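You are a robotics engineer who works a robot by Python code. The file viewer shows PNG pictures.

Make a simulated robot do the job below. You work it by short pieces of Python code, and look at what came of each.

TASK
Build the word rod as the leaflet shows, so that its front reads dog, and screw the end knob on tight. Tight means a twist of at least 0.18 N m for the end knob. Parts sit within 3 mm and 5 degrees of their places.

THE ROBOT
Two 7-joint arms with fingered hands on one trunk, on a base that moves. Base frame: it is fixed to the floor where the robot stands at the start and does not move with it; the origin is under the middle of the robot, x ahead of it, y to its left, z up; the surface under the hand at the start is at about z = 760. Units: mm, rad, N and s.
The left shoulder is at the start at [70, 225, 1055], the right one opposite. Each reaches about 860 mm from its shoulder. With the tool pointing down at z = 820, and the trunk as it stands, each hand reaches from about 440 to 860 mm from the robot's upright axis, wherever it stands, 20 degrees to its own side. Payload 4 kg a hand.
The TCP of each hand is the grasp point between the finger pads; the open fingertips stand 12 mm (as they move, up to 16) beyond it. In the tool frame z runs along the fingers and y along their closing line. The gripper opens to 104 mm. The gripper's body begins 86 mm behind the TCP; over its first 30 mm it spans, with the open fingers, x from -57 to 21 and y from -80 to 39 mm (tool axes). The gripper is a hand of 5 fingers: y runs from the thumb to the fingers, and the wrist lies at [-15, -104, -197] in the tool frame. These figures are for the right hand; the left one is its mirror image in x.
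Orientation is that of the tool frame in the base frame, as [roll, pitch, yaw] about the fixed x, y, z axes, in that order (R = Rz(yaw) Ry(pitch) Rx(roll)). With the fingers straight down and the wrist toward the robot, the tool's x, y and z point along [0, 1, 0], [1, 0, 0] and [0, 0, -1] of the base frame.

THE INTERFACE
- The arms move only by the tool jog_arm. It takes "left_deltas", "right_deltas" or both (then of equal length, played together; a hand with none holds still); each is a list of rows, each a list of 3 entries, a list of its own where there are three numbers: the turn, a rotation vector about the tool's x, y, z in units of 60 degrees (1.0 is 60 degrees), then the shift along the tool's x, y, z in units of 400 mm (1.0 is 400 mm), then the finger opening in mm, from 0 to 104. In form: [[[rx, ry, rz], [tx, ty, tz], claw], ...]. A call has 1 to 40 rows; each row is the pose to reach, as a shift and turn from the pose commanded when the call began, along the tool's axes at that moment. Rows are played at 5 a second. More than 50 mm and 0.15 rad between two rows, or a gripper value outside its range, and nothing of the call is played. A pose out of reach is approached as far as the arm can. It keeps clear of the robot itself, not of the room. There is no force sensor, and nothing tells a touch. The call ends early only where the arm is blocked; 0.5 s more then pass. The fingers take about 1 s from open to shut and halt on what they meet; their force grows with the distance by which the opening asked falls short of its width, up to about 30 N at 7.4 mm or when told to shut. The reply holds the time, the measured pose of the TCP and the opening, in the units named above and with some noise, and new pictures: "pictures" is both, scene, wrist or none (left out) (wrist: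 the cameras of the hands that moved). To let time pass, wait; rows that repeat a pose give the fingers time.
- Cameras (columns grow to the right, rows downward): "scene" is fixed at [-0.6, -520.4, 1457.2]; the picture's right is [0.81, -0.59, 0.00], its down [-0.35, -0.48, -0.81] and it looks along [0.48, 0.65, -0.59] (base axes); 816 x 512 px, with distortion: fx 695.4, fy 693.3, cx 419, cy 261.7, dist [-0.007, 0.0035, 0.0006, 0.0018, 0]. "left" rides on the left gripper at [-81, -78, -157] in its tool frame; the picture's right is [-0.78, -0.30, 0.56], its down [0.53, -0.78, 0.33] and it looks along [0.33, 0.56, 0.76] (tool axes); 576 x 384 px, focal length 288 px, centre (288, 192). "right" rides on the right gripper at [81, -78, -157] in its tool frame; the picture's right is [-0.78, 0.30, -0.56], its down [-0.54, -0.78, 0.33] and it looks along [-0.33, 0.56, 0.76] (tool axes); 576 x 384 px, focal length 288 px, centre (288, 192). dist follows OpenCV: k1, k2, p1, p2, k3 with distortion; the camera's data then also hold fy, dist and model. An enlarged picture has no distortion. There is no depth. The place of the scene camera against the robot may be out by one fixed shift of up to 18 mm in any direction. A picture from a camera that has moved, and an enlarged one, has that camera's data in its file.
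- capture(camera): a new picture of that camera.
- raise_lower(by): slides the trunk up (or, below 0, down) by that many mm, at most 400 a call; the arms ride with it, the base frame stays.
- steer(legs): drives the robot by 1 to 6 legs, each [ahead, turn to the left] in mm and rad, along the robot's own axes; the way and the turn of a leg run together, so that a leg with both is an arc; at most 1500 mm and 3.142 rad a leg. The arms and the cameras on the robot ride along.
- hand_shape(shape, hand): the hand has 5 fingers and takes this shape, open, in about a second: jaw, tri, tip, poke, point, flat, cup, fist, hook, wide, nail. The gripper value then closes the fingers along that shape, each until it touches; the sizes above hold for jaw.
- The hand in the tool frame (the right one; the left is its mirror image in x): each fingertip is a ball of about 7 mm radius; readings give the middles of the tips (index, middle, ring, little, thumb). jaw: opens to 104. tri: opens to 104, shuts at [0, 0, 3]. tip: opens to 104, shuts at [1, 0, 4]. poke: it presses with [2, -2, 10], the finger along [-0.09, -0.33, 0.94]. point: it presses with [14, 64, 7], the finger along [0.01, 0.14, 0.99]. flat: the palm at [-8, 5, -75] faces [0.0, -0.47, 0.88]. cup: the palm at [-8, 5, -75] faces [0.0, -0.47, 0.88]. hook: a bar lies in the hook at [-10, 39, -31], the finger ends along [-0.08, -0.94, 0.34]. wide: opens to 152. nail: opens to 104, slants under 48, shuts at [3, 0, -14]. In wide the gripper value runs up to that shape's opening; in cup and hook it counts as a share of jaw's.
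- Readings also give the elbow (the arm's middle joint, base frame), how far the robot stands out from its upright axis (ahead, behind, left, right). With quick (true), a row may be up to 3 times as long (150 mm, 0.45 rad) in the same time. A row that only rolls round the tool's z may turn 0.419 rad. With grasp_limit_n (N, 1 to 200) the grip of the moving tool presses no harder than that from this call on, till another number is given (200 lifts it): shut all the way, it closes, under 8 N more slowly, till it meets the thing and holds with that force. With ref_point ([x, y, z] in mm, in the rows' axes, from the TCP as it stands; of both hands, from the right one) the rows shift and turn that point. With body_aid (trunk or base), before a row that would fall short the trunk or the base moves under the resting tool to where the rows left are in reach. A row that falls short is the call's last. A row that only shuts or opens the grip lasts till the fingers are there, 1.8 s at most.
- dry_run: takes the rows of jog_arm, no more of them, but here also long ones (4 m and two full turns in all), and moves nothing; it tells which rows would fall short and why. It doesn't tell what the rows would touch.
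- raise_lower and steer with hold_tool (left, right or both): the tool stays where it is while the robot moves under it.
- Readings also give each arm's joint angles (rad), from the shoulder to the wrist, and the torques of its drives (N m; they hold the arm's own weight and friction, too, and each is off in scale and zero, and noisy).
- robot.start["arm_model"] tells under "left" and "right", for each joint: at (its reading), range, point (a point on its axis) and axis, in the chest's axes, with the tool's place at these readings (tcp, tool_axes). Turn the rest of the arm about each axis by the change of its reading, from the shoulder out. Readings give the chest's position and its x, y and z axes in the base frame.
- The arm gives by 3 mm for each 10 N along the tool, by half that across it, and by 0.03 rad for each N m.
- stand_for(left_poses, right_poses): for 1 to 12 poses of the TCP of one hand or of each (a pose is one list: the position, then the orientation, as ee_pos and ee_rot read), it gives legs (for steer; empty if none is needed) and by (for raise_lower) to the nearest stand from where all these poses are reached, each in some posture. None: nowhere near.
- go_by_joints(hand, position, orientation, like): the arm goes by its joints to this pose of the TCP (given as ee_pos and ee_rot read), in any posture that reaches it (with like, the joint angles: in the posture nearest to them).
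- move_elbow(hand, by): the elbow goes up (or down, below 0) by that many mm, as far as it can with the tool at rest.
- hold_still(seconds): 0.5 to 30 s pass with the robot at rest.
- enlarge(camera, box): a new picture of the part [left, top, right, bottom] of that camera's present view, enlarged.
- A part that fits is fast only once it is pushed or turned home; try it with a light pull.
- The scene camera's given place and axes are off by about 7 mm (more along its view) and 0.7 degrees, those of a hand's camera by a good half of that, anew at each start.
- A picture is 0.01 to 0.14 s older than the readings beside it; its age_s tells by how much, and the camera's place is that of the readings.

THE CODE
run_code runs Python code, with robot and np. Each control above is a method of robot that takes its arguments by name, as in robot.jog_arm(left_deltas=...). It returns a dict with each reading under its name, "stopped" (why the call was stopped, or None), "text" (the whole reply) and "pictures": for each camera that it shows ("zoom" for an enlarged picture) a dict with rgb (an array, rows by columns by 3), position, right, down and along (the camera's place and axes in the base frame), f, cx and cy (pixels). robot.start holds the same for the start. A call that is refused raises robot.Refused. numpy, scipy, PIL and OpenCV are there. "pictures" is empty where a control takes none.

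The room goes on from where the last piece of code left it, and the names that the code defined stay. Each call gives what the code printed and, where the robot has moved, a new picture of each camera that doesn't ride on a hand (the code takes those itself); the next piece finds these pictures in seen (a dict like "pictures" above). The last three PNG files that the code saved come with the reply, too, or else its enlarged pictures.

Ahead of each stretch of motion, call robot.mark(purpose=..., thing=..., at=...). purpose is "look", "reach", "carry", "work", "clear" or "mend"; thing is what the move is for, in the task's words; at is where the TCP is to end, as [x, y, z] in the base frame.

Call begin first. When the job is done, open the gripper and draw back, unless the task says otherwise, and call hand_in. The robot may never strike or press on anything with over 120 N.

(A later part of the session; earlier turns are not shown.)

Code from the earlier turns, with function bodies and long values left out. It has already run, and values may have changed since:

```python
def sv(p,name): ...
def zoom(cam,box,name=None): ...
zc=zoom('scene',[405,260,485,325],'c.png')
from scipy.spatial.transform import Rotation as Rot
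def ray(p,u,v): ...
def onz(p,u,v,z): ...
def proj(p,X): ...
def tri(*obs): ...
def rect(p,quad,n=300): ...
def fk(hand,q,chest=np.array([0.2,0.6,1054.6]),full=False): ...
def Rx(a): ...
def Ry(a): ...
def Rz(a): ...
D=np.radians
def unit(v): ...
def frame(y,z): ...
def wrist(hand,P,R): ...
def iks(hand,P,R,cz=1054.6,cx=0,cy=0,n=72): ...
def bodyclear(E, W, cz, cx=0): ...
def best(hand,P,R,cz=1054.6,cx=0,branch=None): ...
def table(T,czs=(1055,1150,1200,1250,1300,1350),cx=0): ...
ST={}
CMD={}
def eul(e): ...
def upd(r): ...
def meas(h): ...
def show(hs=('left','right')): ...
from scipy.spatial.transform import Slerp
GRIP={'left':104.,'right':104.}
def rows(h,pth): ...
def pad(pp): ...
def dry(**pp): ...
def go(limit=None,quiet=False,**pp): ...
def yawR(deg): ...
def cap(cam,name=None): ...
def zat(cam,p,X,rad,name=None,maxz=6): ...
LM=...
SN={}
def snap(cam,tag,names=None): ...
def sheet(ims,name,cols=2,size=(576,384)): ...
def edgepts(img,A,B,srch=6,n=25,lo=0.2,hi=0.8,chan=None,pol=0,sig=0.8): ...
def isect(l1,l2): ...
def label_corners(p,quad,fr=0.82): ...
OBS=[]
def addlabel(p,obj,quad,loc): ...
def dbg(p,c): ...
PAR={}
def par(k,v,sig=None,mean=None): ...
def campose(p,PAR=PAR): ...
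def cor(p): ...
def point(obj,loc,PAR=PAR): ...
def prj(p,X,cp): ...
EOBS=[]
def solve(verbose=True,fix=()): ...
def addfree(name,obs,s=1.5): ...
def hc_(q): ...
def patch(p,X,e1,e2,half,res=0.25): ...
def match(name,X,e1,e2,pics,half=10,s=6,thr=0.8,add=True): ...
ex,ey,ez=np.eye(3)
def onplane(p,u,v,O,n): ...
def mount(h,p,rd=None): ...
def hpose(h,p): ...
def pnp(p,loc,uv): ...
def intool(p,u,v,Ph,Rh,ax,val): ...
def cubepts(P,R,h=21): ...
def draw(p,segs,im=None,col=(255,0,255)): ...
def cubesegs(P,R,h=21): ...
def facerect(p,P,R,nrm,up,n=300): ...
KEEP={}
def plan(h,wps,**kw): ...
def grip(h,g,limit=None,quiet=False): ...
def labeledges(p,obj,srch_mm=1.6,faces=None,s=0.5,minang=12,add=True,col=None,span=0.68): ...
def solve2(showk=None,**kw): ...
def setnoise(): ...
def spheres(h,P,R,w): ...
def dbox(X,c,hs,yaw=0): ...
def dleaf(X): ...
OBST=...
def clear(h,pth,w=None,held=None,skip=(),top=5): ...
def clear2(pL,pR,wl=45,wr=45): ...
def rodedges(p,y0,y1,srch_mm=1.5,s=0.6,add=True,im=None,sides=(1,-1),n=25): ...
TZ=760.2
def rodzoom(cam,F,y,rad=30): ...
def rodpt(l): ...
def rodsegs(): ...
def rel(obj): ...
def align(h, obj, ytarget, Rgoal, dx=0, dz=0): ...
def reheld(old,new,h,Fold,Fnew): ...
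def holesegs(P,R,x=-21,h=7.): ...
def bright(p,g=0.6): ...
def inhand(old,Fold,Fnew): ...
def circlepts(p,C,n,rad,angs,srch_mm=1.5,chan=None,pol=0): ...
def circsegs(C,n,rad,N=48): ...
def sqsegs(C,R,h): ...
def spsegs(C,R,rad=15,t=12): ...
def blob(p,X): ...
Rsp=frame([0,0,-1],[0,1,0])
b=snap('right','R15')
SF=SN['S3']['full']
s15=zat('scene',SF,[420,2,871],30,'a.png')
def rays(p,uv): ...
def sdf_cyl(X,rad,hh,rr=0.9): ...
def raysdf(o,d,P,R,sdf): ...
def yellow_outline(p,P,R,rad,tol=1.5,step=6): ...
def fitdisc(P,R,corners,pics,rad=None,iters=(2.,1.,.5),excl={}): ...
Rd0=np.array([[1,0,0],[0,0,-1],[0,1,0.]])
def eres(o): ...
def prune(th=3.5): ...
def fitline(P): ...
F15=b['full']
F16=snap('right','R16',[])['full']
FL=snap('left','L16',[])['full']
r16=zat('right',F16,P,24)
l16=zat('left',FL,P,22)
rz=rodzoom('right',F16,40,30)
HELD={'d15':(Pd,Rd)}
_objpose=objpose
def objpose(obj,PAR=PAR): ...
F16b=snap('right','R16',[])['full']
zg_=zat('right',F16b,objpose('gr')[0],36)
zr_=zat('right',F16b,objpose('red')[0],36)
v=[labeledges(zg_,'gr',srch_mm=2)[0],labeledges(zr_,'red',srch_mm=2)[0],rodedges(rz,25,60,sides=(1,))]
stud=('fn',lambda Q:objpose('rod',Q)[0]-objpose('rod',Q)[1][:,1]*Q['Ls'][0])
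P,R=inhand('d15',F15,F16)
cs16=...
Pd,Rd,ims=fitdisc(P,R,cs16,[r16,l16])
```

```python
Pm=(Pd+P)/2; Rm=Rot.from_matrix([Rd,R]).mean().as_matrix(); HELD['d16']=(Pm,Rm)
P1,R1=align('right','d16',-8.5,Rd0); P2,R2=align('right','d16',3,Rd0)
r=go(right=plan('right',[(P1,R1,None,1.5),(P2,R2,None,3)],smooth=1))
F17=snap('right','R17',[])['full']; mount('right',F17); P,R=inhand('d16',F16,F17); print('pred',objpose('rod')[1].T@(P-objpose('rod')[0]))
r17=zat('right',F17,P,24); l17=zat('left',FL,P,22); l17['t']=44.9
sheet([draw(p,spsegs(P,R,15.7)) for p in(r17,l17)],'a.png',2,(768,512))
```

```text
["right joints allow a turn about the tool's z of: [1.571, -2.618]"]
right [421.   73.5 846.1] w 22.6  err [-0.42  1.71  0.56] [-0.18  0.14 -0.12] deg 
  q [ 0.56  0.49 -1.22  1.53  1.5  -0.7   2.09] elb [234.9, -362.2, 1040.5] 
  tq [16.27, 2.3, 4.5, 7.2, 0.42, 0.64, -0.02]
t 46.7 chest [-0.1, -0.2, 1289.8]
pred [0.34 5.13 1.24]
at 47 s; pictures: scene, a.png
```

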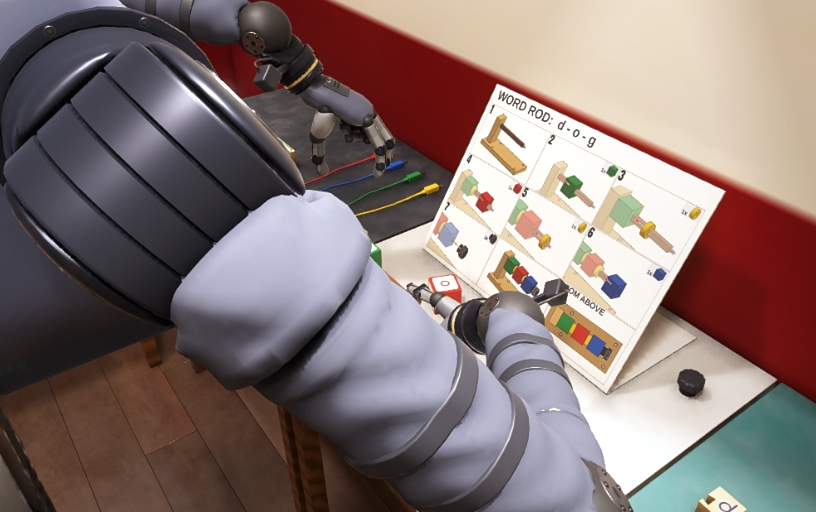

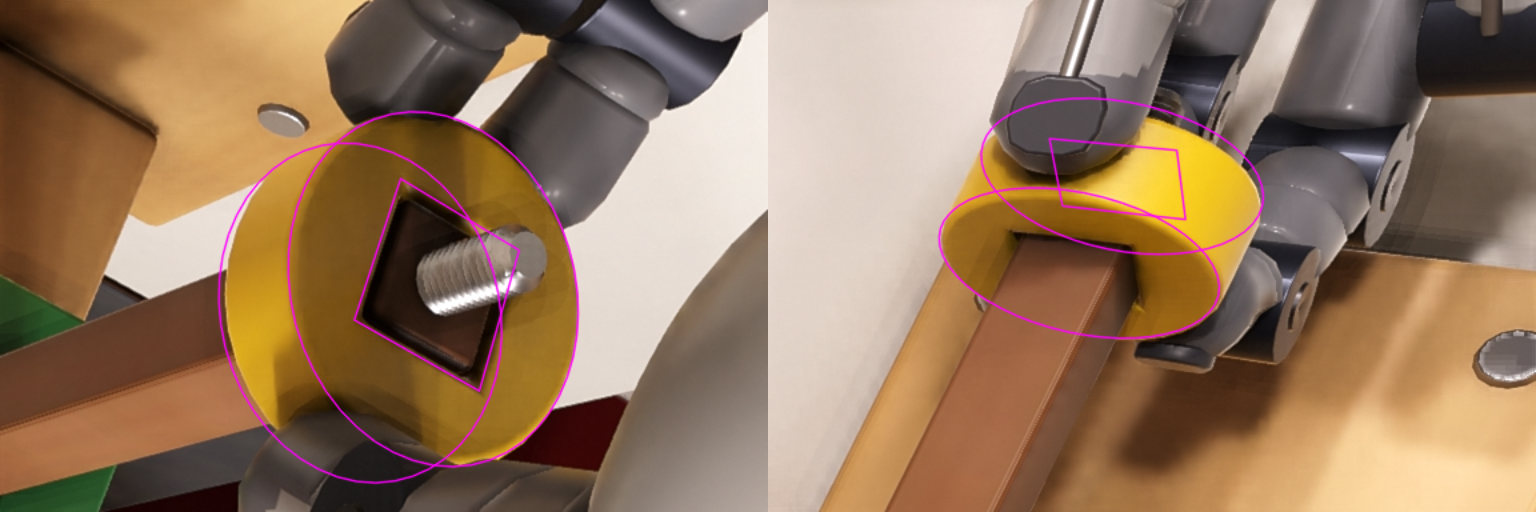

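```python
Pr,Rr_=objpose('rod'); Rrod=Rz(D(0.3)); ax=Rrod@ey
Tt=np.array([0.7,-15.5,3.]); Mt=np.array([-8.5,14,3.5]); It=np.array([8,14,3.5]); mid=(Tt+Mt)/2
u_=unit(Mt-Tt); a_=np.array([-np.sin(D(33)),0,np.cos(D(33))]); a_=unit(a_-u_*(a_@u_))
Bt=np.stack([np.cross(a_,-u_),a_,-u_],1); Rpush=Rrod@Bt.T
print(Rpush,np.degrees(Rot.from_matrix(Rpush@Rsp.T).as_rotvec()))
def pushP(y): return Pr+ax*y-Rpush@mid
for k,(X,rad) in spheres('right',pushP(88),Rpush,15).items(): print(k,(X-Pr).round(1),round(OBST['rod'](X)-rad,1),round(OBST['base'](X)-rad,1))
Pc,Rc=CMD['right']; eR=np.array([-0.3,1.0,0.6])
p1=plan('right',[(Pc+ax*32+[0,0,-.5],None,None,14)],smooth=2)
sl=Slerp([0,1],Rot.from_matrix([Rc,Rpush]))
GRIP['right']=40.
p2=plan('right',[(pushP(18)-eR,sl(.45).as_matrix(),40,10),(pushP(19)-eR,Rpush,14,10),(pushP(78)-eR,None,None,16),(pushP(88.5)-eR,None,None,5)],smooth=2,start=p1[-1][:2]); GRIP['right']=0.
pR=p1+[(p1[-1][0],p1[-1][1],40.)]+p2
for P,R,g in pR: print(((P+R@Mt)-Pr).round(1),((P+R@Tt)-Pr).round(1),round(g))
dry(right=pR);
```

```text
[[ 0.82  0.25  0.52]
 [-0.5  -0.17  0.85]
 [ 0.3  -0.95 -0.02]] [ -5.67 -16.62 -31.2 ]
wrist [-139.7  -59.6   98.5] 112.9 139.2
flange [-100.6  -19.9   57.5] 60.8 93.5
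palm [-72.6   5.5  16.2] 24.4 49.0
palmL [-68.   31.3 -23.8] 40.0 27.9
palmI [-34.6  11.  -11.6] 6.5 37.3
thenar [-42.7  34.6  39.7] 25.6 87.7
thIP [-16.4  66.2  20.5] 5.6 80.4
thT [-0.8 88.2 14.3] -0.6 77.2
iPIP [ -5.8  37.6 -29.4] 13.2 30.6
mPIP [-19.3  42.1 -42. ] 27.9 17.9
iDIP [  4.1  59.9 -19.3] 5.1 42.7
mDIP [ -9.3  68.  -26.2] 12.2 35.7
iT [ 12.9  79.3 -11. ] 1.7 51.9
mT [ -1.   87.7 -16.1] 2.9 46.9
ring [-40.9  57.1 -18.3] 22.5 38.7
little [-58.2  58.2 -22.9] 40.3 35.5
cam [-37.8 -86.9 109.6] 98.0 153.9
cambar [-74.7 -62.  101. ] 110.7 160.3
[ -7.7   2.2 -15.6] [ 1.9  2.4 13.8] 0
[ -7.8  10.  -15.7] [ 1.9 10.2 13.7] 0
[ -7.8  20.7 -15.9] [ 1.8 20.9 13.5] 0
[ -7.8  28.5 -16. ] [ 1.8 28.7 13.4] 0
[ -7.9  31.3 -16. ] [ 1.8 31.5 13.3] 0
[ -7.9  31.3 -16. ] [ 1.8 31.5 13.3] 40
[ -7.4  29.7 -16. ] [ 1.7 29.7 13.6] 40
[ -6.2  25.1 -15.7] [ 1.6 24.8 14.2] 40
[ -4.6  19.7 -15.4] [ 1.4 19.1 14.9] 40
[ -3.   17.3 -15.5] [ 1.1 16.7 15.1] 34
[ -1.6  17.6 -15.8] [ 0.7 17.1 15. ] 25
[ -0.4  20.7 -16. ] [ 0.3 20.5 14.9] 14
[  0.1  30.9 -16. ] [ 0.1 30.9 14.9] 14
[  0.1  46.6 -16.1] [ 0.1 46.6 14.9] 14
[ -0.   62.5 -16.1] [-0.  62.5 14.9] 14
[ -0.1  75.  -16.1] [-0.1 75.  14.9] 14
[ -0.1  82.5 -16.1] [-0.1 82.5 14.9] 14
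[ -0.2  86.2 -16.1] [-0.2 86.2 14.9] 14
[ -0.2  87.5 -16.1] [-0.2 87.5 14.9] 14
19 rows: every row is in reach
right fingertips at the last pose, as now bent (base frame): [[436.0, 155.0, 834.0], [421.0, 164.0, 829.0], [366.0, 116.0, 845.0], [353.0, 118.0, 844.0], [418.0, 165.0, 870.0]]
at 47 s; pictures: scene
```

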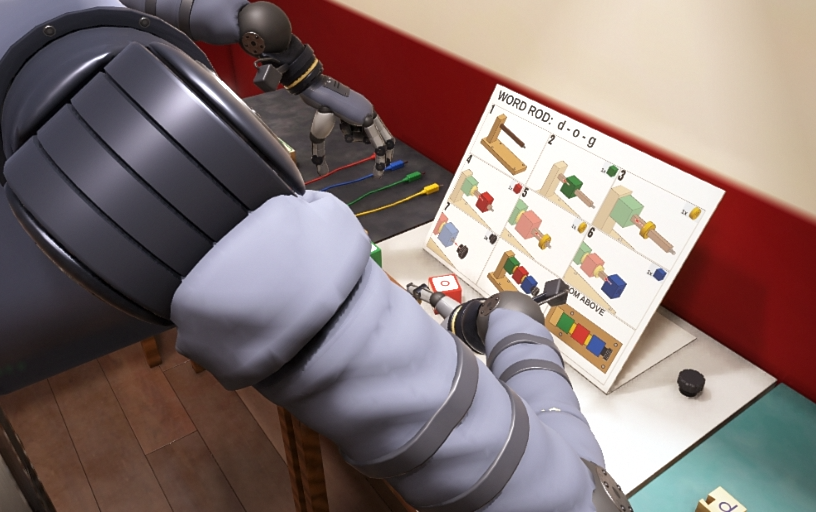

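```python
GRIP['right']=40.
p2=plan('right',[(pushP(19)-eR,sl(.5).as_matrix(),40,10),(pushP(18)-eR,Rpush,14,10)],smooth=2,start=p1[-1][:2]); GRIP['right']=0.
r=go(right=p1+[(p1[-1][0],p1[-1][1],40.)]+p2); print(ST['right_fingertips'])
F18=snap('right','R18',[])['full']; mount('right',F18); Ph,Rh=hpose('right',F18)
for t in ST['right_fingertips']: print(Rrod.T@(Ph+Rh@np.array(t)-Pr))
r18=zat('right',F18,Pr+ax*28,32); l18=zat('left',FL,Pr+ax*28,32)
sheet([r18,l18],'a.png',2,(768,512))
```

```text
["right joints allow a turn about the tool's z of: [2.793, -0.698]"]
right [422.2  87.4 847.3] w 20.5  err [-0.01 -0.3   0.25] [-0.08 -0.   -0.13] deg 
  q [-0.08  0.18 -0.77  1.76  0.1  -0.64  2.74] elb [57.9, -272.9, 960.7] 
  tq [5.93, -3.85, 1.11, 10.5, -0.11, 0.82, 0.06]
t 50.8 chest [0.5, 0.3, 1290.4]
[[8.8, 15.3, 3.8], [-8.9, 14.7, 3.0], [-25.6, -7.2, -55.5], [-36.6, -8.0, -62.8], [0.2, -15.1, 1.7]]
[ 15.37   8.91 -12.09]
[  0.42  17.22 -16.78]
[-49.49 -20.23   0.18]
[-62.49 -20.76  -2.21]
[-0.14 16.69 14.4 ]
at 51 s; pictures: scene, a.png
```

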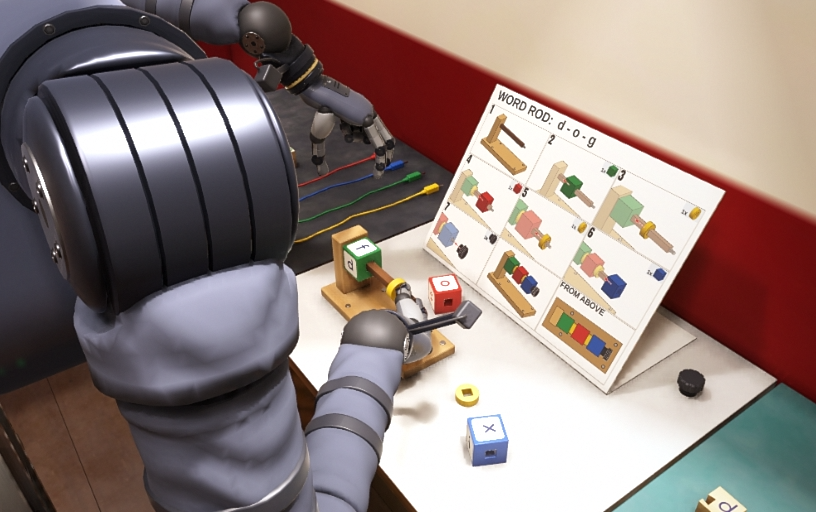

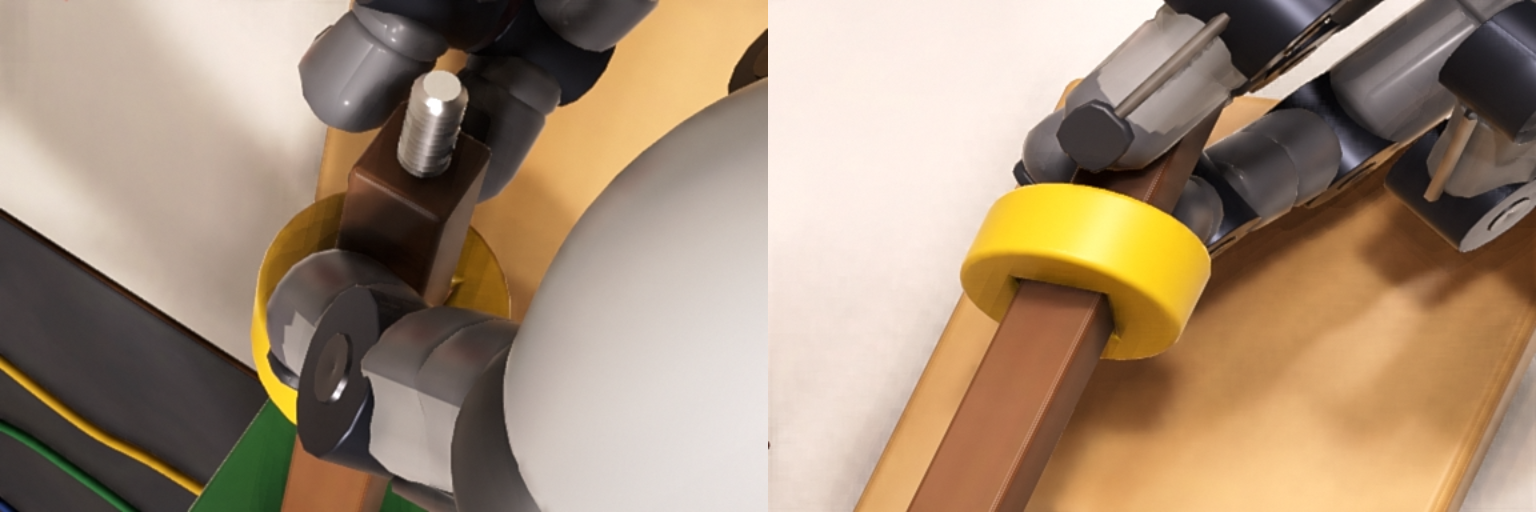

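```python
Pc,Rc=CMD['right']
robot.mark(purpose='work',thing='first yellow spacer',at=(Pc+ax*72).round().tolist())
r=go(right=plan('right',[(Pc+ax*8+[0,0,.9],None,None,8),(Pc+ax*62+[0,0,.9],None,None,15),(Pc+ax*71.7+[0,0,.9],None,None,5)],smooth=2)); print(ST['right_fingertips'])
F19=snap('right','R19',[])['full']; mount('right',F19); Ph,Rh=hpose('right',F19)
for t in ST['right_fingertips']: print(Rrod.T@(Ph+Rh@np.array(t)-Pr))
Cs=Pr+ax*100.2
r19=zat('right',F19,Cs,32); l19=zat('left',FL,Cs,28); s19=zat('scene',SF,Cs,32)
sheet([draw(p,spsegs(Cs,Rrod@Rd0,15.7)) for p in(r19,l19,s19)]+[s19],'a.png',2,(768,512))
```

```text
["right joints allow a turn about the tool's z of: [2.269, -0.349]"]
right [421.5 155.4 847.7] w 13.4  err [-0.33 -4.   -0.25] [-0.02 -0.11 -0.27] deg 
  q [-0.07 -0.02 -0.79  1.63 -0.04 -0.65  2.75] elb [61.7, -206.3, 957.8] 
  tq [6.43, -12.06, -2.33, 11.17, 0.41, 1.21, -0.24]
t 53.1 chest [-1.4, -1.7, 1289.9]
[[8.5, 13.6, 4.0], [-7.4, 14.2, 3.9], [-25.5, -7.5, -55.3], [-36.1, -8.0, -61.8], [2.3, -13.3, 3.7]]
[ 13.49  76.38 -11.17]
[  0.68  84.2  -16.45]
[-50.75  46.84  -0.23]
[-62.92  46.76  -2.8 ]
[ 1.75 83.79 12.69]
at 53 s; pictures: scene, a.png
```

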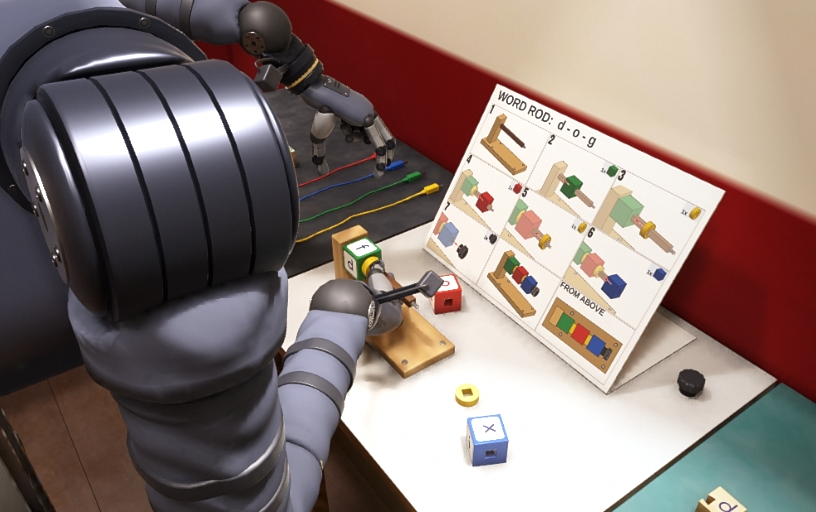

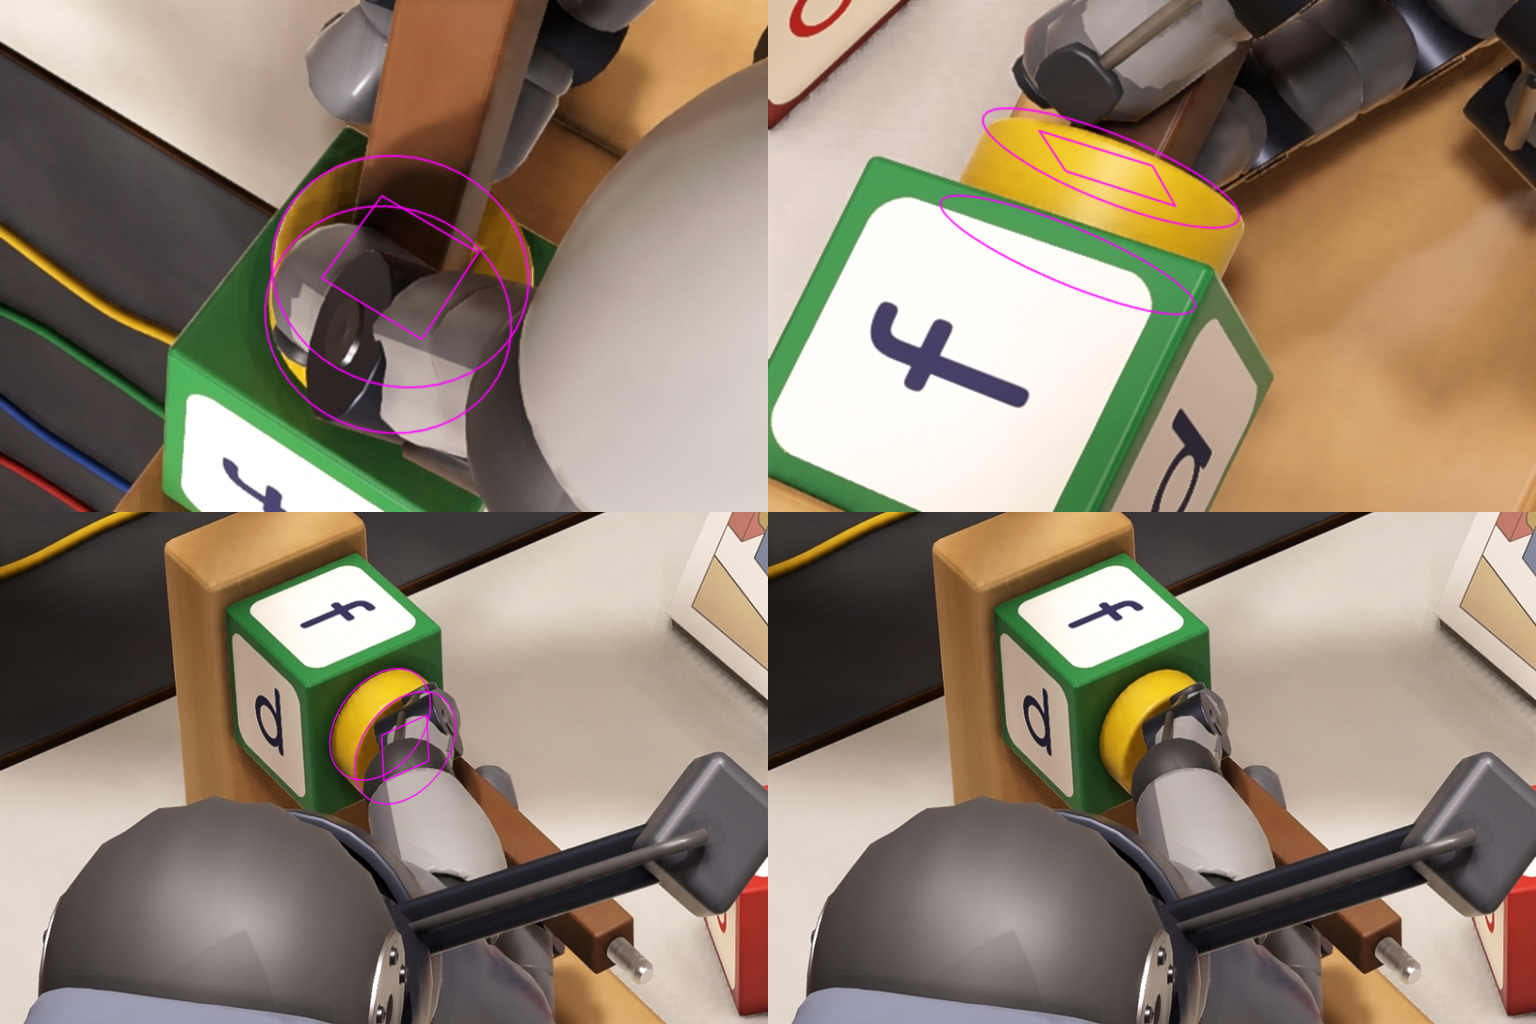

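```python
OBST.pop('spA'); OBST['sp1']=lambda X:dbox(X,[419.8,175.7,847],[15.7,6,15.7])
OBST['blue']=lambda X:dbox(X,[388,-123.5,TZ+21],[21]*3,1.1); OBST['red']=lambda X:dbox(X,[518.7,130.6,TZ+21],[21]*3,1.18)
Pc,Rc=CMD['right']; print(PAR['red'],np.degrees(PAR['red'][2]),PAR['table'])
pR=plan('right',[(Pc-ax*22,None,40,14),(Pc-ax*60+[-40,0,3],None,None),([355,-70,880],None,50)],smooth=2)
ry=np.degrees(PAR['red'][2]); Rred=yawR(ry-90); Pred=np.array([*PAR['red'][:2],784.0])+Rred[:,0]*0.
pL=plan('left',[(Pred+[-15,25,125],Rred,None),(Pred+[0,0,55],Rred,61,25)],delay=4)
clear('right',pR[1:]); clear('left',pL); clear2(pL,pR); dry(left=pL,right=pR);
```

```text
[519.19 130.48   1.18] 67.54144215242785 [759.04]
right [('thT', 'rod', 6.3, 0), ('palmI', 'rod', 6.8, 0), ('iT', 'rod', 7.0, 0), ('mT', 'rod', 9.1, 0), ('thT', 'sp1', 10.2, 0)]
left [('thT', 'red', 29.4, 13), ('iT', 'red', 29.8, 13), ('mT', 'red', 29.8, 13), ('thT', 'green', 30.3, 9), ('thIP', 'sp1', 33.0, 11)]
hands (109.8, 'iT', 'thT', 0)
14 rows: every row is in reach
left fingertips at the last pose, as now bent (base frame): [[553.0, 107.0, 834.0], [560.0, 124.0, 834.0], [522.0, 156.0, 893.0], [525.0, 167.0, 900.0], [482.0, 146.0, 835.0]]
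right fingertips at the last pose, as now bent (base frame): [[367.0, -72.0, 870.0], [354.0, -64.0, 865.0], [304.0, -103.0, 881.0], [291.0, -103.0, 880.0], [355.0, -66.0, 894.0]]
at 53 s; pictures: scene
```

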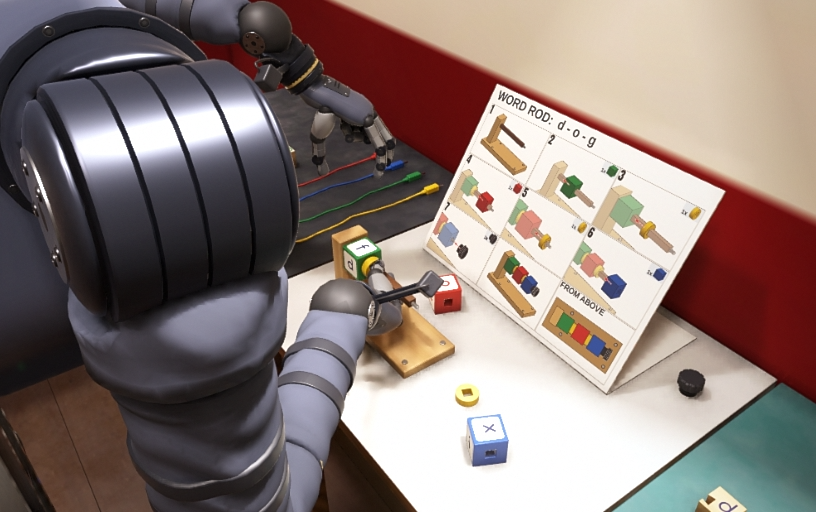

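```python
robot.mark(purpose='clear',thing='first yellow spacer',at=[355,-70,880])
r=go(right=pR)
Pred[2]=783.5
robot.mark(purpose='reach',thing='red cube (o)',at=Pred.round().tolist())
pL=plan('left',[(Pred+[-15,25,125],Rred,None),(Pred+[0,0,55],Rred,61,25)])
r=go(left=pL)
LM['red']=(objpose('red')[0],36)
a=snap('left','L20',['red','tip','s2','s1']); mount('left',a['full']); b=snap('right','R20',['red','tip','green']); mount('right',b['full'])
sheet([a['full'],draw(a['red'],cubesegs(*objpose('red'))),b['full'],zat('right',b['full'],[420,130,848],60)],'a.png')
print(hpose('left',a['full'])[0]-CMD['left'][0])
```

```text
["right joints allow a turn about the tool's z of: [2.618, -6.283]"]
right [355.2 -67.6 880.7] w 48.1  err [0.2 2.4 0.7] [-0.07  0.13  0.08] deg 
  q [-0.41  0.61 -0.51  2.14  0.41 -0.54  2.59] elb [-23.0, -401.1, 1028.9] 
  tq [0.87, 4.78, 2.19, 10.62, -0.05, 0.96, -0.01]
t 55.6 chest [-0.2, -0.0, 1289.7]
["left joints allow a turn about the tool's z of: [3.316, -1.745]"]
left [519.8 131.6 836.4] w 60.2  err [ 0.61  1.12 -2.1 ] [-0.2   0.12 -0.33] deg 
  q [ 0.74  0.73 -1.29  1.75  0.48 -0.88  0.79] elb [248.5, 431.3, 1103.9] 
  tq [13.74, 3.02, 8.63, 5.07, -0.28, 0.67, 0.18]
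t 58.1 chest [-0.3, 0.1, 1289.9]
[ 0.72  1.8  -0.33]
at 58 s; pictures: scene, a.png
```

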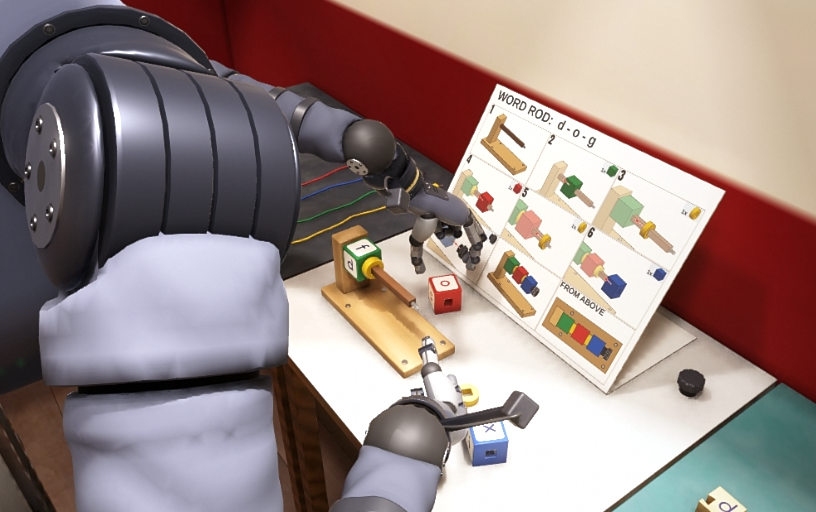

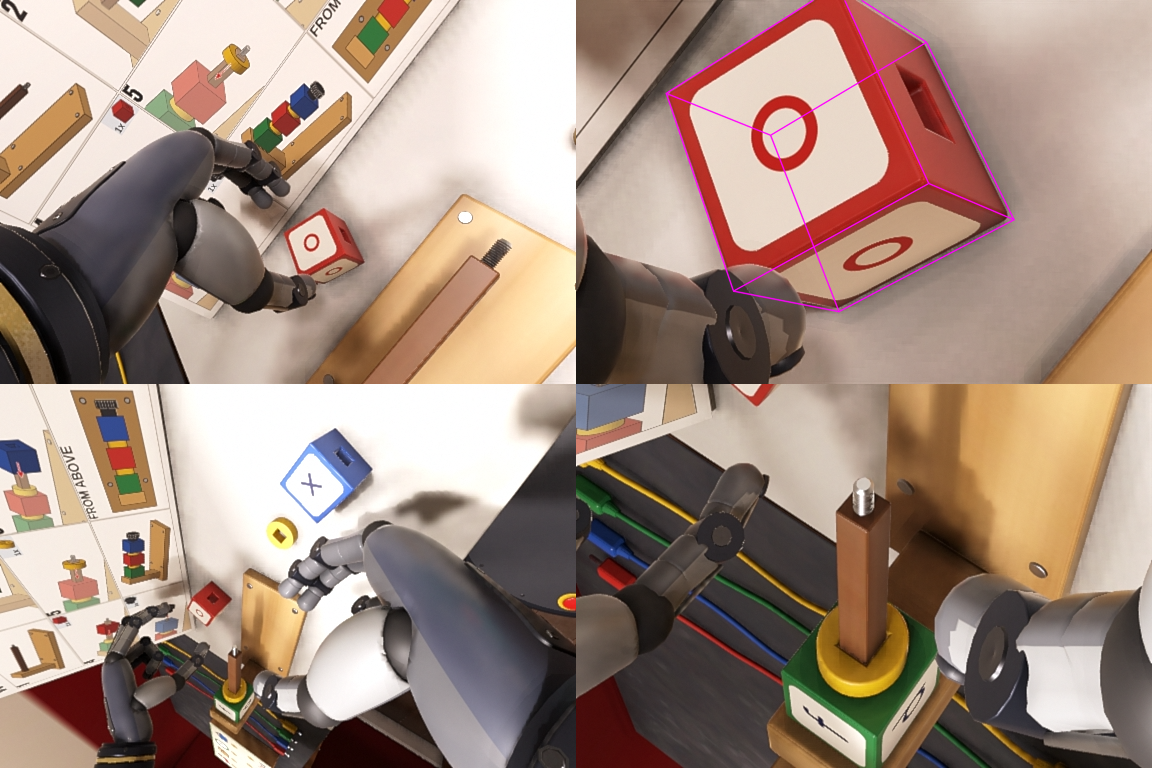

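```python
labeledges(a['red'],'red'); rodedges(a['tip'],3,25)
r=go(left=plan('left',[(Pred+[-0.6,-1.4,1.2],Rred,None,16)],smooth=2))
a=snap('left','L21',['red']); mount('left',a['full']); im,new=labeledges(a['red'],'red',add=False,srch_mm=2.5)
print(len(new),[eres(o).round(1) for o in new])
if len(new)>=3:
    Pc,Rc=CMD['left']; r=go(limit=15,left=[(Pc,Rc,0.)]); print(ST['left_fingertips'])
a2=snap('left','L22',['red'])
sheet([im,draw(a2['red'],cubesegs(*objpose('red')))],'a.png')
```

```text
["left joints allow a turn about the tool's z of: [0.524, -3.142]"]
left [519.8 128.9 784.5] w 60.4  err [ 1.21 -0.18 -0.2 ] [-0.15  0.23 -0.33] deg 
  q [ 0.67  0.66 -1.3   1.6   0.4  -0.77  0.79] elb [245.3, 411.8, 1082.7] 
  tq [13.59, 2.12, 8.13, 5.11, -0.25, 0.63, 0.18]
t 59.6 chest [-0.2, -0.0, 1289.9]
6 [array([-14.2, -15.7]), array([-4., -4.]), array([-5.2, -5.5]), array([9.3, 8.6]), array([-4. , -3.9]), array([-2.9, -3.1])]
["left joints allow a turn about the tool's z of: [0.524, -3.142]"]
left [520.  129.1 784.5] w 34.8  err [ 1.41  0.02 -0.2 ] [-0.12  0.01 -0.33] deg 
  q [ 0.67  0.66 -1.3   1.6   0.4  -0.77  0.79] elb [244.5, 411.3, 1080.4] 
  tq [12.69, 1.94, 7.75, 4.73, -0.15, 0.56, 0.15]
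t 61.3 chest [-0.5, -0.0, 1289.9]
[[-8.4, 23.7, 3.8], [8.2, 23.9, 3.9], [25.1, -7.0, -59.6], [35.1, -8.3, -66.3], [0.3, -26.9, 1.9]]
at 61 s; pictures: scene, a.png
```

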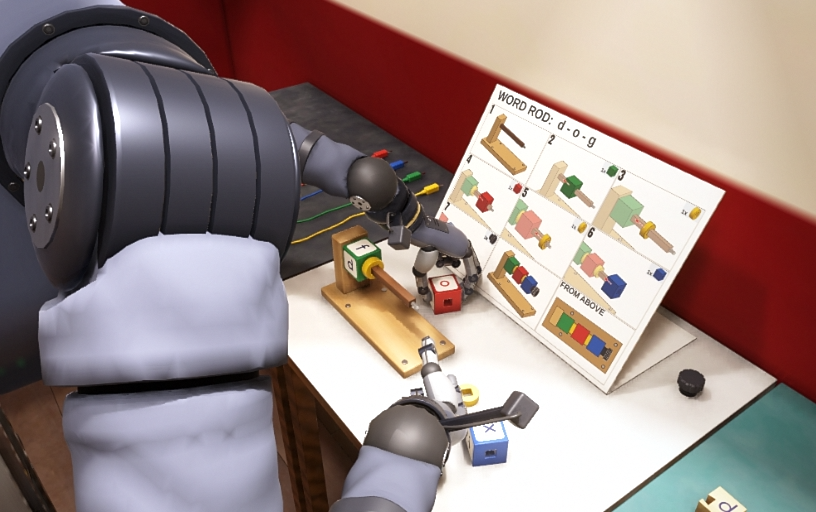

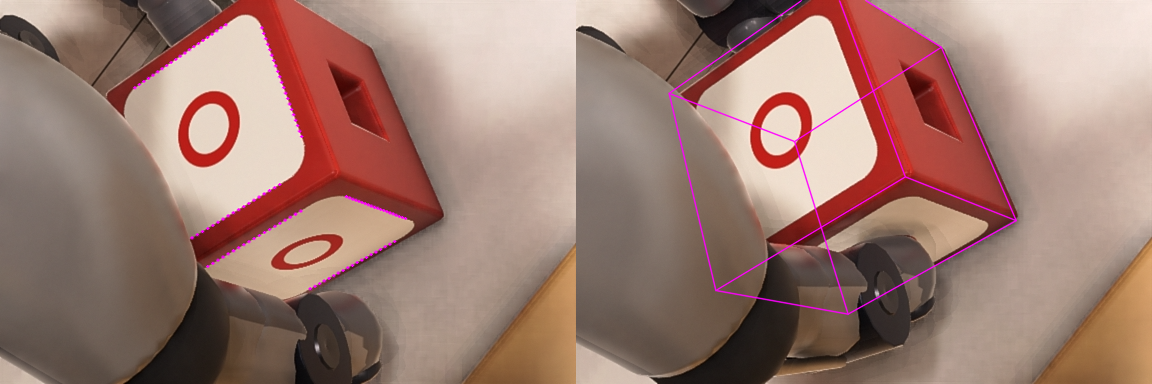

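```python
F22=a2['full']; Pc,Rc=CMD['left']; Rl=yawR(0.3)
pL=plan('left',[(Pc+[0,0,30],None,None,20),([505,65,845],yawR(-12),None),([465,22,851],yawR(-3),None),([420.5,26,851],Rl,None,25)])
clear('left',pL[3:],w=42,held=31,skip=('red',)); clear2(pL,[(CMD['right'][0],CMD['right'][1],50)])
robot.mark(purpose='carry',thing='red cube (o)',at=[420,149,851])
r=go(left=pL)
F23=snap('left','L23',[])['full']; mount('left',F23); FR=snap('right','R23',[])['full']
def newheld(name,P,R): par(name,np.r_[P,Rot.from_matrix(R).as_rotvec()])
P,R=inhand('red',F22,F23); newheld('rh',P,R)
l23=zat('left',F23,P,38); r23=zat('right',FR,P,34); s23=zat('scene',SF,P,36)
ims=[labeledges(p,'rh',srch_mm=2.2)[0] for p in(l23,r23,s23)]
sheet(ims+[F23],'a.png'); print(P,Rot.from_matrix(R).as_euler('xyz',degrees=True))
```

```text
left [('held', 'rod', 5.0, 6), ('thIP', 'rod', 19.2, 2), ('thT', 'rod', 22.1, 2), ('mT', 'rod', 27.3, 6), ('ring', 'rod', 28.5, 6)]
hands (62.8, 'cam', 'thenar', 9)
["left joints allow a turn about the tool's z of: [4.363, -0.873]"]
left [419.7  26.1 849.8] w 34.8  err [-0.8  0.1 -1.2] [ 0.17  0.09 -0.23] deg 
  q [ 0.54  0.41 -1.29  1.95  0.01 -1.53  1.31] elb [232.3, 338.1, 1028.4] 
  tq [11.73, -0.92, 7.09, 5.87, -0.48, 0.38, 0.15]
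t 63.8 chest [-0.4, -0.0, 1290.2]
[418.92  28.36 845.59] [ 0.2  -0.42 90.4 ]
at 64 s; pictures: scene, a.png
```

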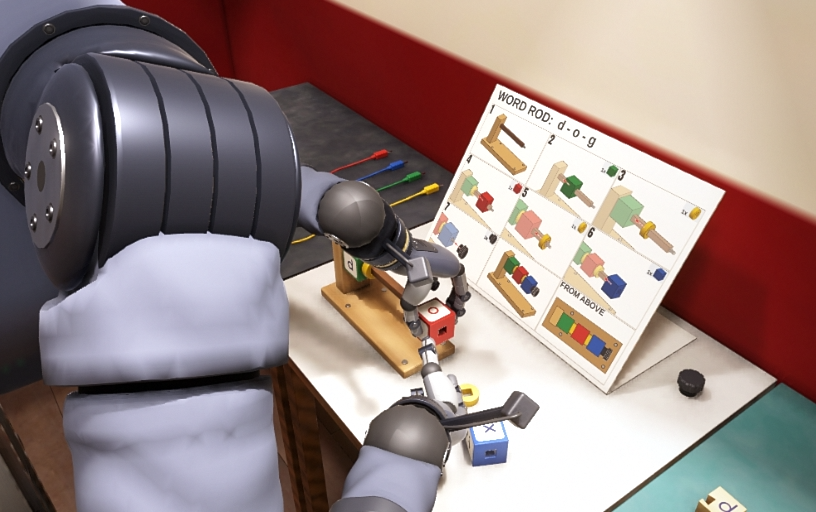

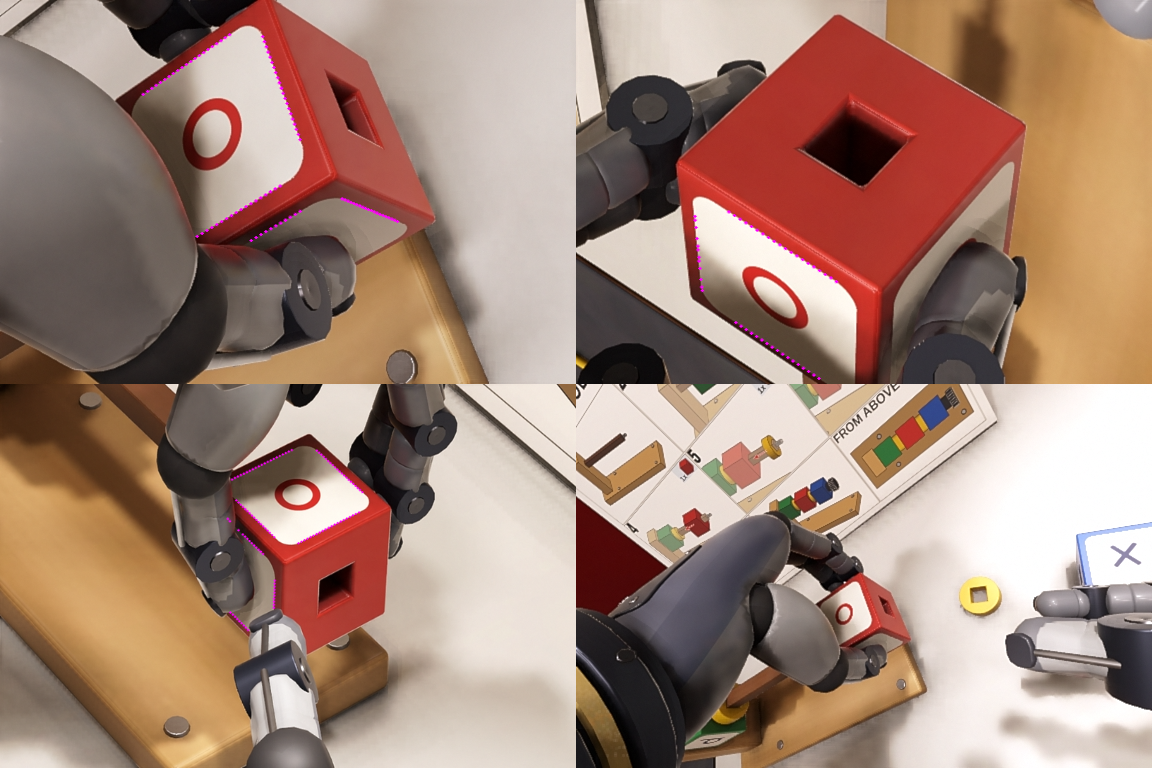

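```python
def landmarks(cam,F,objs=('gr','blue'),screws=()):
    ims=[]
    for o in objs:
        z=zat(cam,F,objpose(o)[0],36)
        if z is not None: ims.append(labeledges(z,o,srch_mm=2,minang=20,s=0.7)[0])
    return ims
ims=landmarks('right',FR)+landmarks('left',F23)
labeledges(SN['R20']['green'],'gr',minang=20); ims.append(rodedges(SN['R20']['tip'],3,50))
OBS.append((l23,'s3',('free',),np.array([402.,367.]),1.5))
setnoise(); SD=solve2(['rh','rod','gr']); prune(); SD=solve2(['rh','rod'])
Rgoal2=Rz(D(90)); p_,r_=rel('rh'); print(p_,np.degrees(Rot.from_matrix(r_@Rgoal2.T).as_rotvec()))
sheet(ims+[draw(r23,holesegs(*objpose('rh')))],'a.png',3,(480,320))
```

```text
cost 101.9 n 815
rod [420.31  75.43 847.32   0.06   0.73   0.35] +- [0.34 0.3  0.37 0.07 0.3  0.07]
gr [419.49 202.66 846.77  69.45 -69.14 -69.04] +- [0.39 0.31 0.41 0.13 0.21 0.17]
rh [419.14  27.74 846.12   1.65  -0.12  90.75] +- [0.39 0.35 0.47 0.15 0.14 0.14]
  big right 58.1 rod [3.75 4.53]
  big right 58.1 rod [-5.32 -4.45]
pruned 2
cost 65.1 n 811
rod [420.41  75.4  847.19   0.07   0.71   0.33] +- [0.34 0.29 0.37 0.07 0.3  0.07]
rh [419.17  27.61 846.08   1.67  -0.11  90.74] +- [0.39 0.35 0.47 0.15 0.14 0.14]
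[ -1.51 -47.78  -1.07] [1.06 0.28 0.42]
at 64 s; pictures: a.png
```

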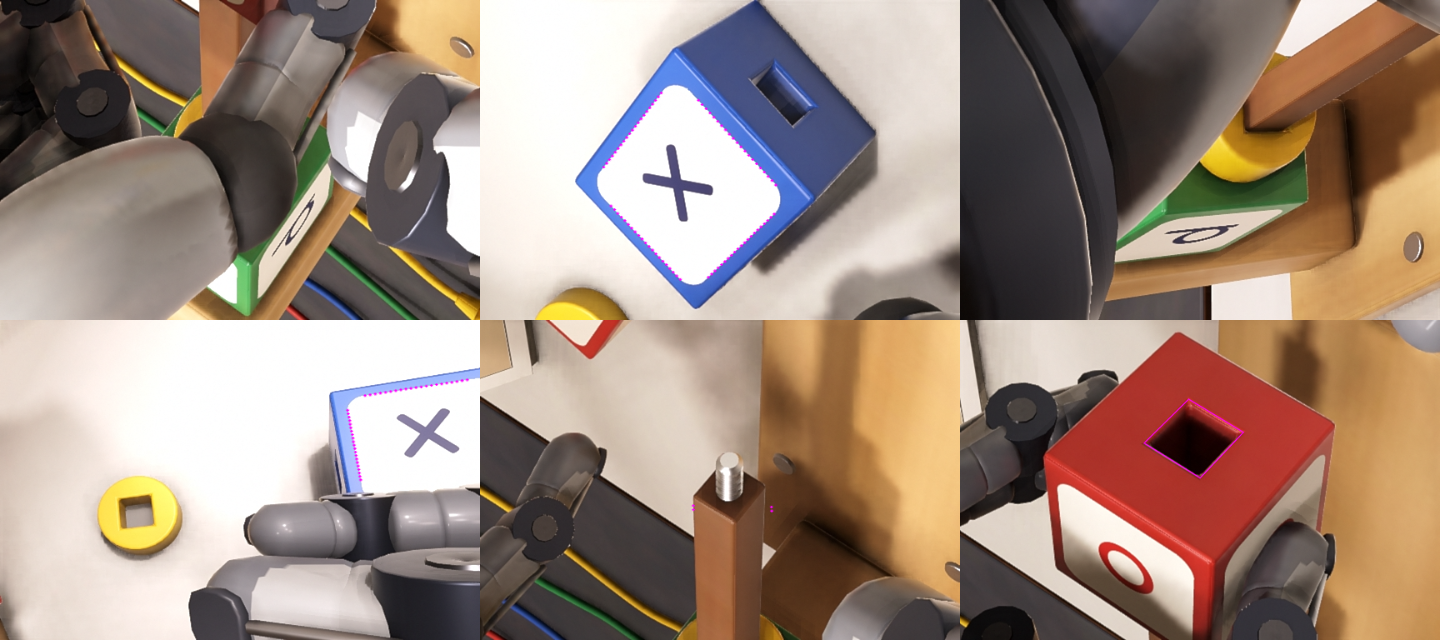

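```python
_rodedges=rodedges
def rodedges(*a_,**k):
    n=len(EOBS); im=_rodedges(*a_,**k); EOBS[n:]=[o for o in EOBS[n:] if np.linalg.norm(o[2][0]-o[2][1])>25]; return im
Rgoal2=Ry(D(0.2))@Rz(D(90))
P1,R1=align('left','rh',-40,Rgoal2); P2,R2=align('left','rh',-24,Rgoal2)
r=go(left=plan('left',[(P1,R1,None,8),(P2,R2,None,8)],smooth=2))
F24=snap('left','L24',[])['full']; mount('left',F24); FR=snap('right','R24',[])['full']
P,R=inhand('rh',F23,F24); newheld('rh2',P,R)
l24=zat('left',F24,P,38); r24=zat('right',FR,P,34); s24=zat('scene',SF,P,36)
ims=[labeledges(p,'rh2',srch_mm=2.)[0] for p in(l24,r24,s24)]; landmarks('right',FR,('blue',))
setnoise(); SD=solve2(['rh2','rod']); prune()
p_,r_=rel('rh2'); print(p_,np.degrees(Rot.from_matrix(objpose('rh2')[1]@(Rrod@Rgoal2).T).as_rotvec()))
sheet(ims+[bright(zat('right',FR,P-[0,15,0],12))],'a.png')
```

```text
["left joints allow a turn about the tool's z of: [4.363, -1.047]"]
left [421.   49.1 851.6] w 34.8  err [-0.81 -0.77 -0.56] [0.15 0.07 0.24] deg 
  q [ 0.52  0.5  -1.27  2.    0.01 -1.48  1.32] elb [223.7, 366.6, 1036.8] 
  tq [10.84, 0.1, 6.82, 6.23, -0.53, 0.41, 0.19]
t 65.4 chest [0.7, 0.4, 1291.0]
cost 70.5 n 855
rod [420.32  75.38 847.26   0.06   0.72   0.34] +- [0.34 0.29 0.37 0.07 0.3  0.07]
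rh2 [420.92  51.35 846.71  -0.03   0.21  90.65] +- [0.44 0.43 0.52 0.16 0.14 0.18]
pruned 0
[  0.47 -24.03  -0.52] [-0.15 -0.08  0.35]
at 65 s; pictures: scene, a.png
```

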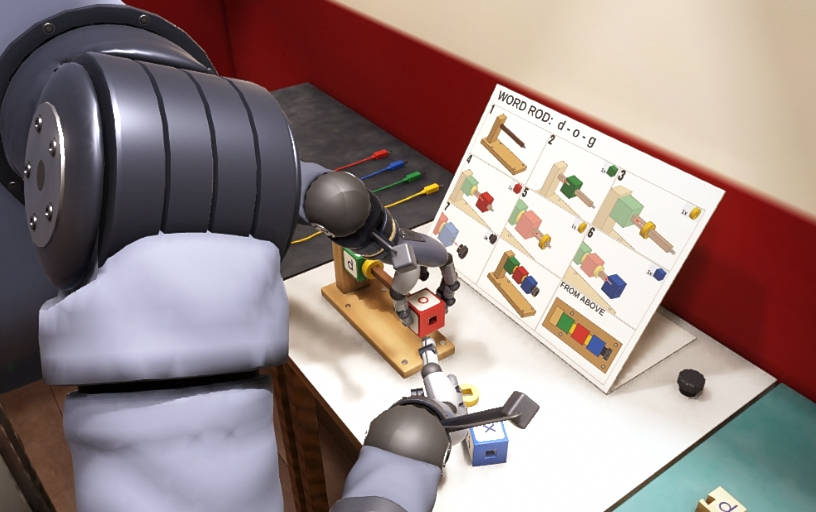

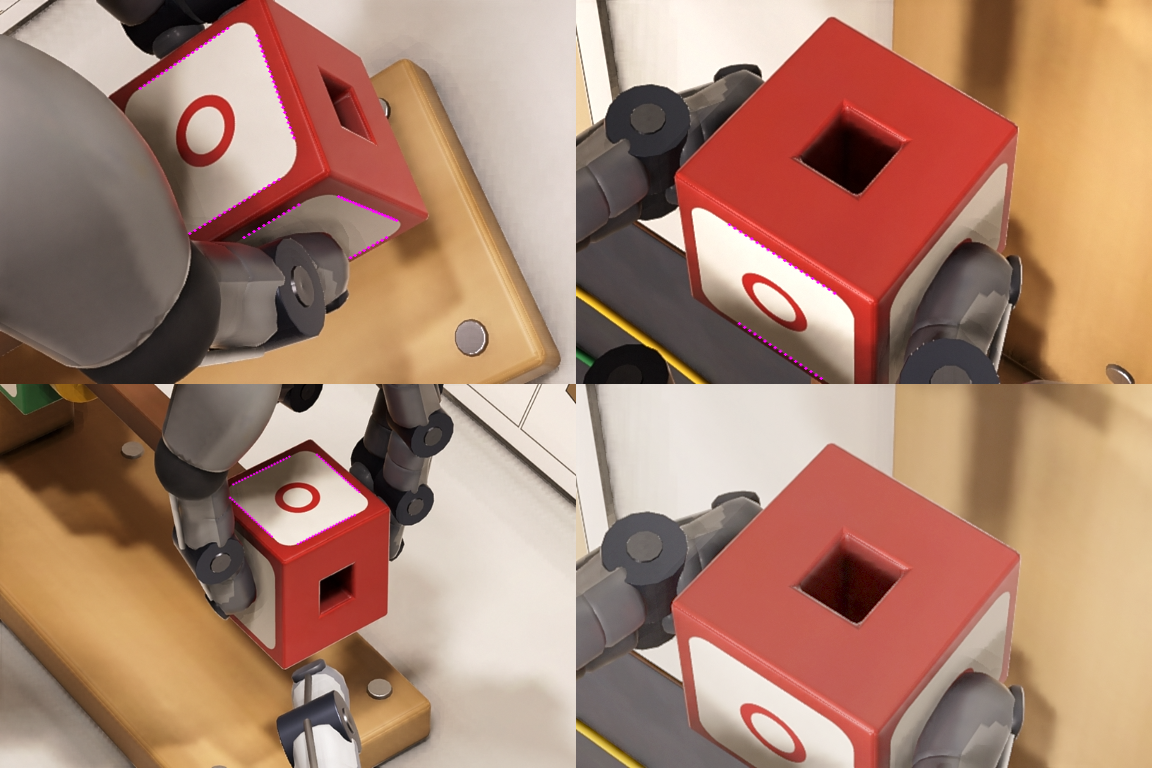

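```python
P1,R1=align('left','rh2',-23,Rgoal2); P2,R2=align('left','rh2',-9,Rgoal2)
r=go(left=plan('left',[(P1,R1,None,2),(P2,R2,None,4)],smooth=1))
F25=snap('left','L25',[])['full']; P,R=inhand('rh2',F24,F25); print(Rrod.T@(P-Pr))
newheld('tmp',P,R); z=zat('left',F25,P,38); im,new=labeledges(z,'tmp',add=False,col='r'); e=[eres(o).round(1) for o in new]; print(e); PAR.pop('tmp')
err=meas('left')[0]-CMD['left'][0]
if len(e)>=3 and np.abs(e).max()<12 and err[1]>-2.2:
    Pc,Rc=CMD['left']; d_=73.2+0.8-(Rrod.T@(P-Pr))[1]
    r=go(left=plan('left',[(Pc+ax*(d_-12),None,None,16),(Pc+ax*d_,None,None,5)],smooth=2))
    F26=snap('left','L26',[])['full']; P,R=inhand('rh2',F24,F26); print(Rrod.T@(P-Pr))
    sheet([im,draw(zat('left',F26,P,45),cubesegs(P,R)),zat('scene',SF,P+[0,25,0],50),zat('right',FR,P,40)],'a.png')
else: sv({'rgb':im},'a.png')
```

```text
["left joints allow a turn about the tool's z of: [4.363, -0.873]"]
left [420.8  64.8 851. ] w 35.1  err [-0.46 -0.08 -1.71] [0.06 0.05 0.05] deg 
  q [ 0.51  0.54 -1.26  2.03  0.02 -1.45  1.31] elb [218.0, 381.1, 1043.0] 
  tq [10.47, 0.65, 6.96, 6.15, -0.45, 0.3, 0.15]
t 66.9 chest [0.7, 0.2, 1291.0]
[ 0.02 -8.94 -0.62]
[array([-6.5, -1.7]), array([-0.9, -4.3]), array([ 1.4, -2.6]), array([10.1,  7.8]), array([-0.7, -3.4]), array([1.1, 2.4])]
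["left joints allow a turn about the tool's z of: [4.363, -1.396]"]
left [421.3 146.7 852.2] w 35.6  err [ 0.48 -1.11 -0.51] [0.06 0.05 0.05] deg 
  q [ 0.5   0.81 -1.23  2.12  0.1  -1.29  1.31] elb [188.9, 451.6, 1080.3] 
  tq [10.67, 3.7, 7.35, 5.42, -0.57, 0.29, 0.16]
t 69.2 chest [-0.2, -0.2, 1289.3]
[ 1.23 73.93  0.55]
at 69 s; pictures: scene, a.png
```

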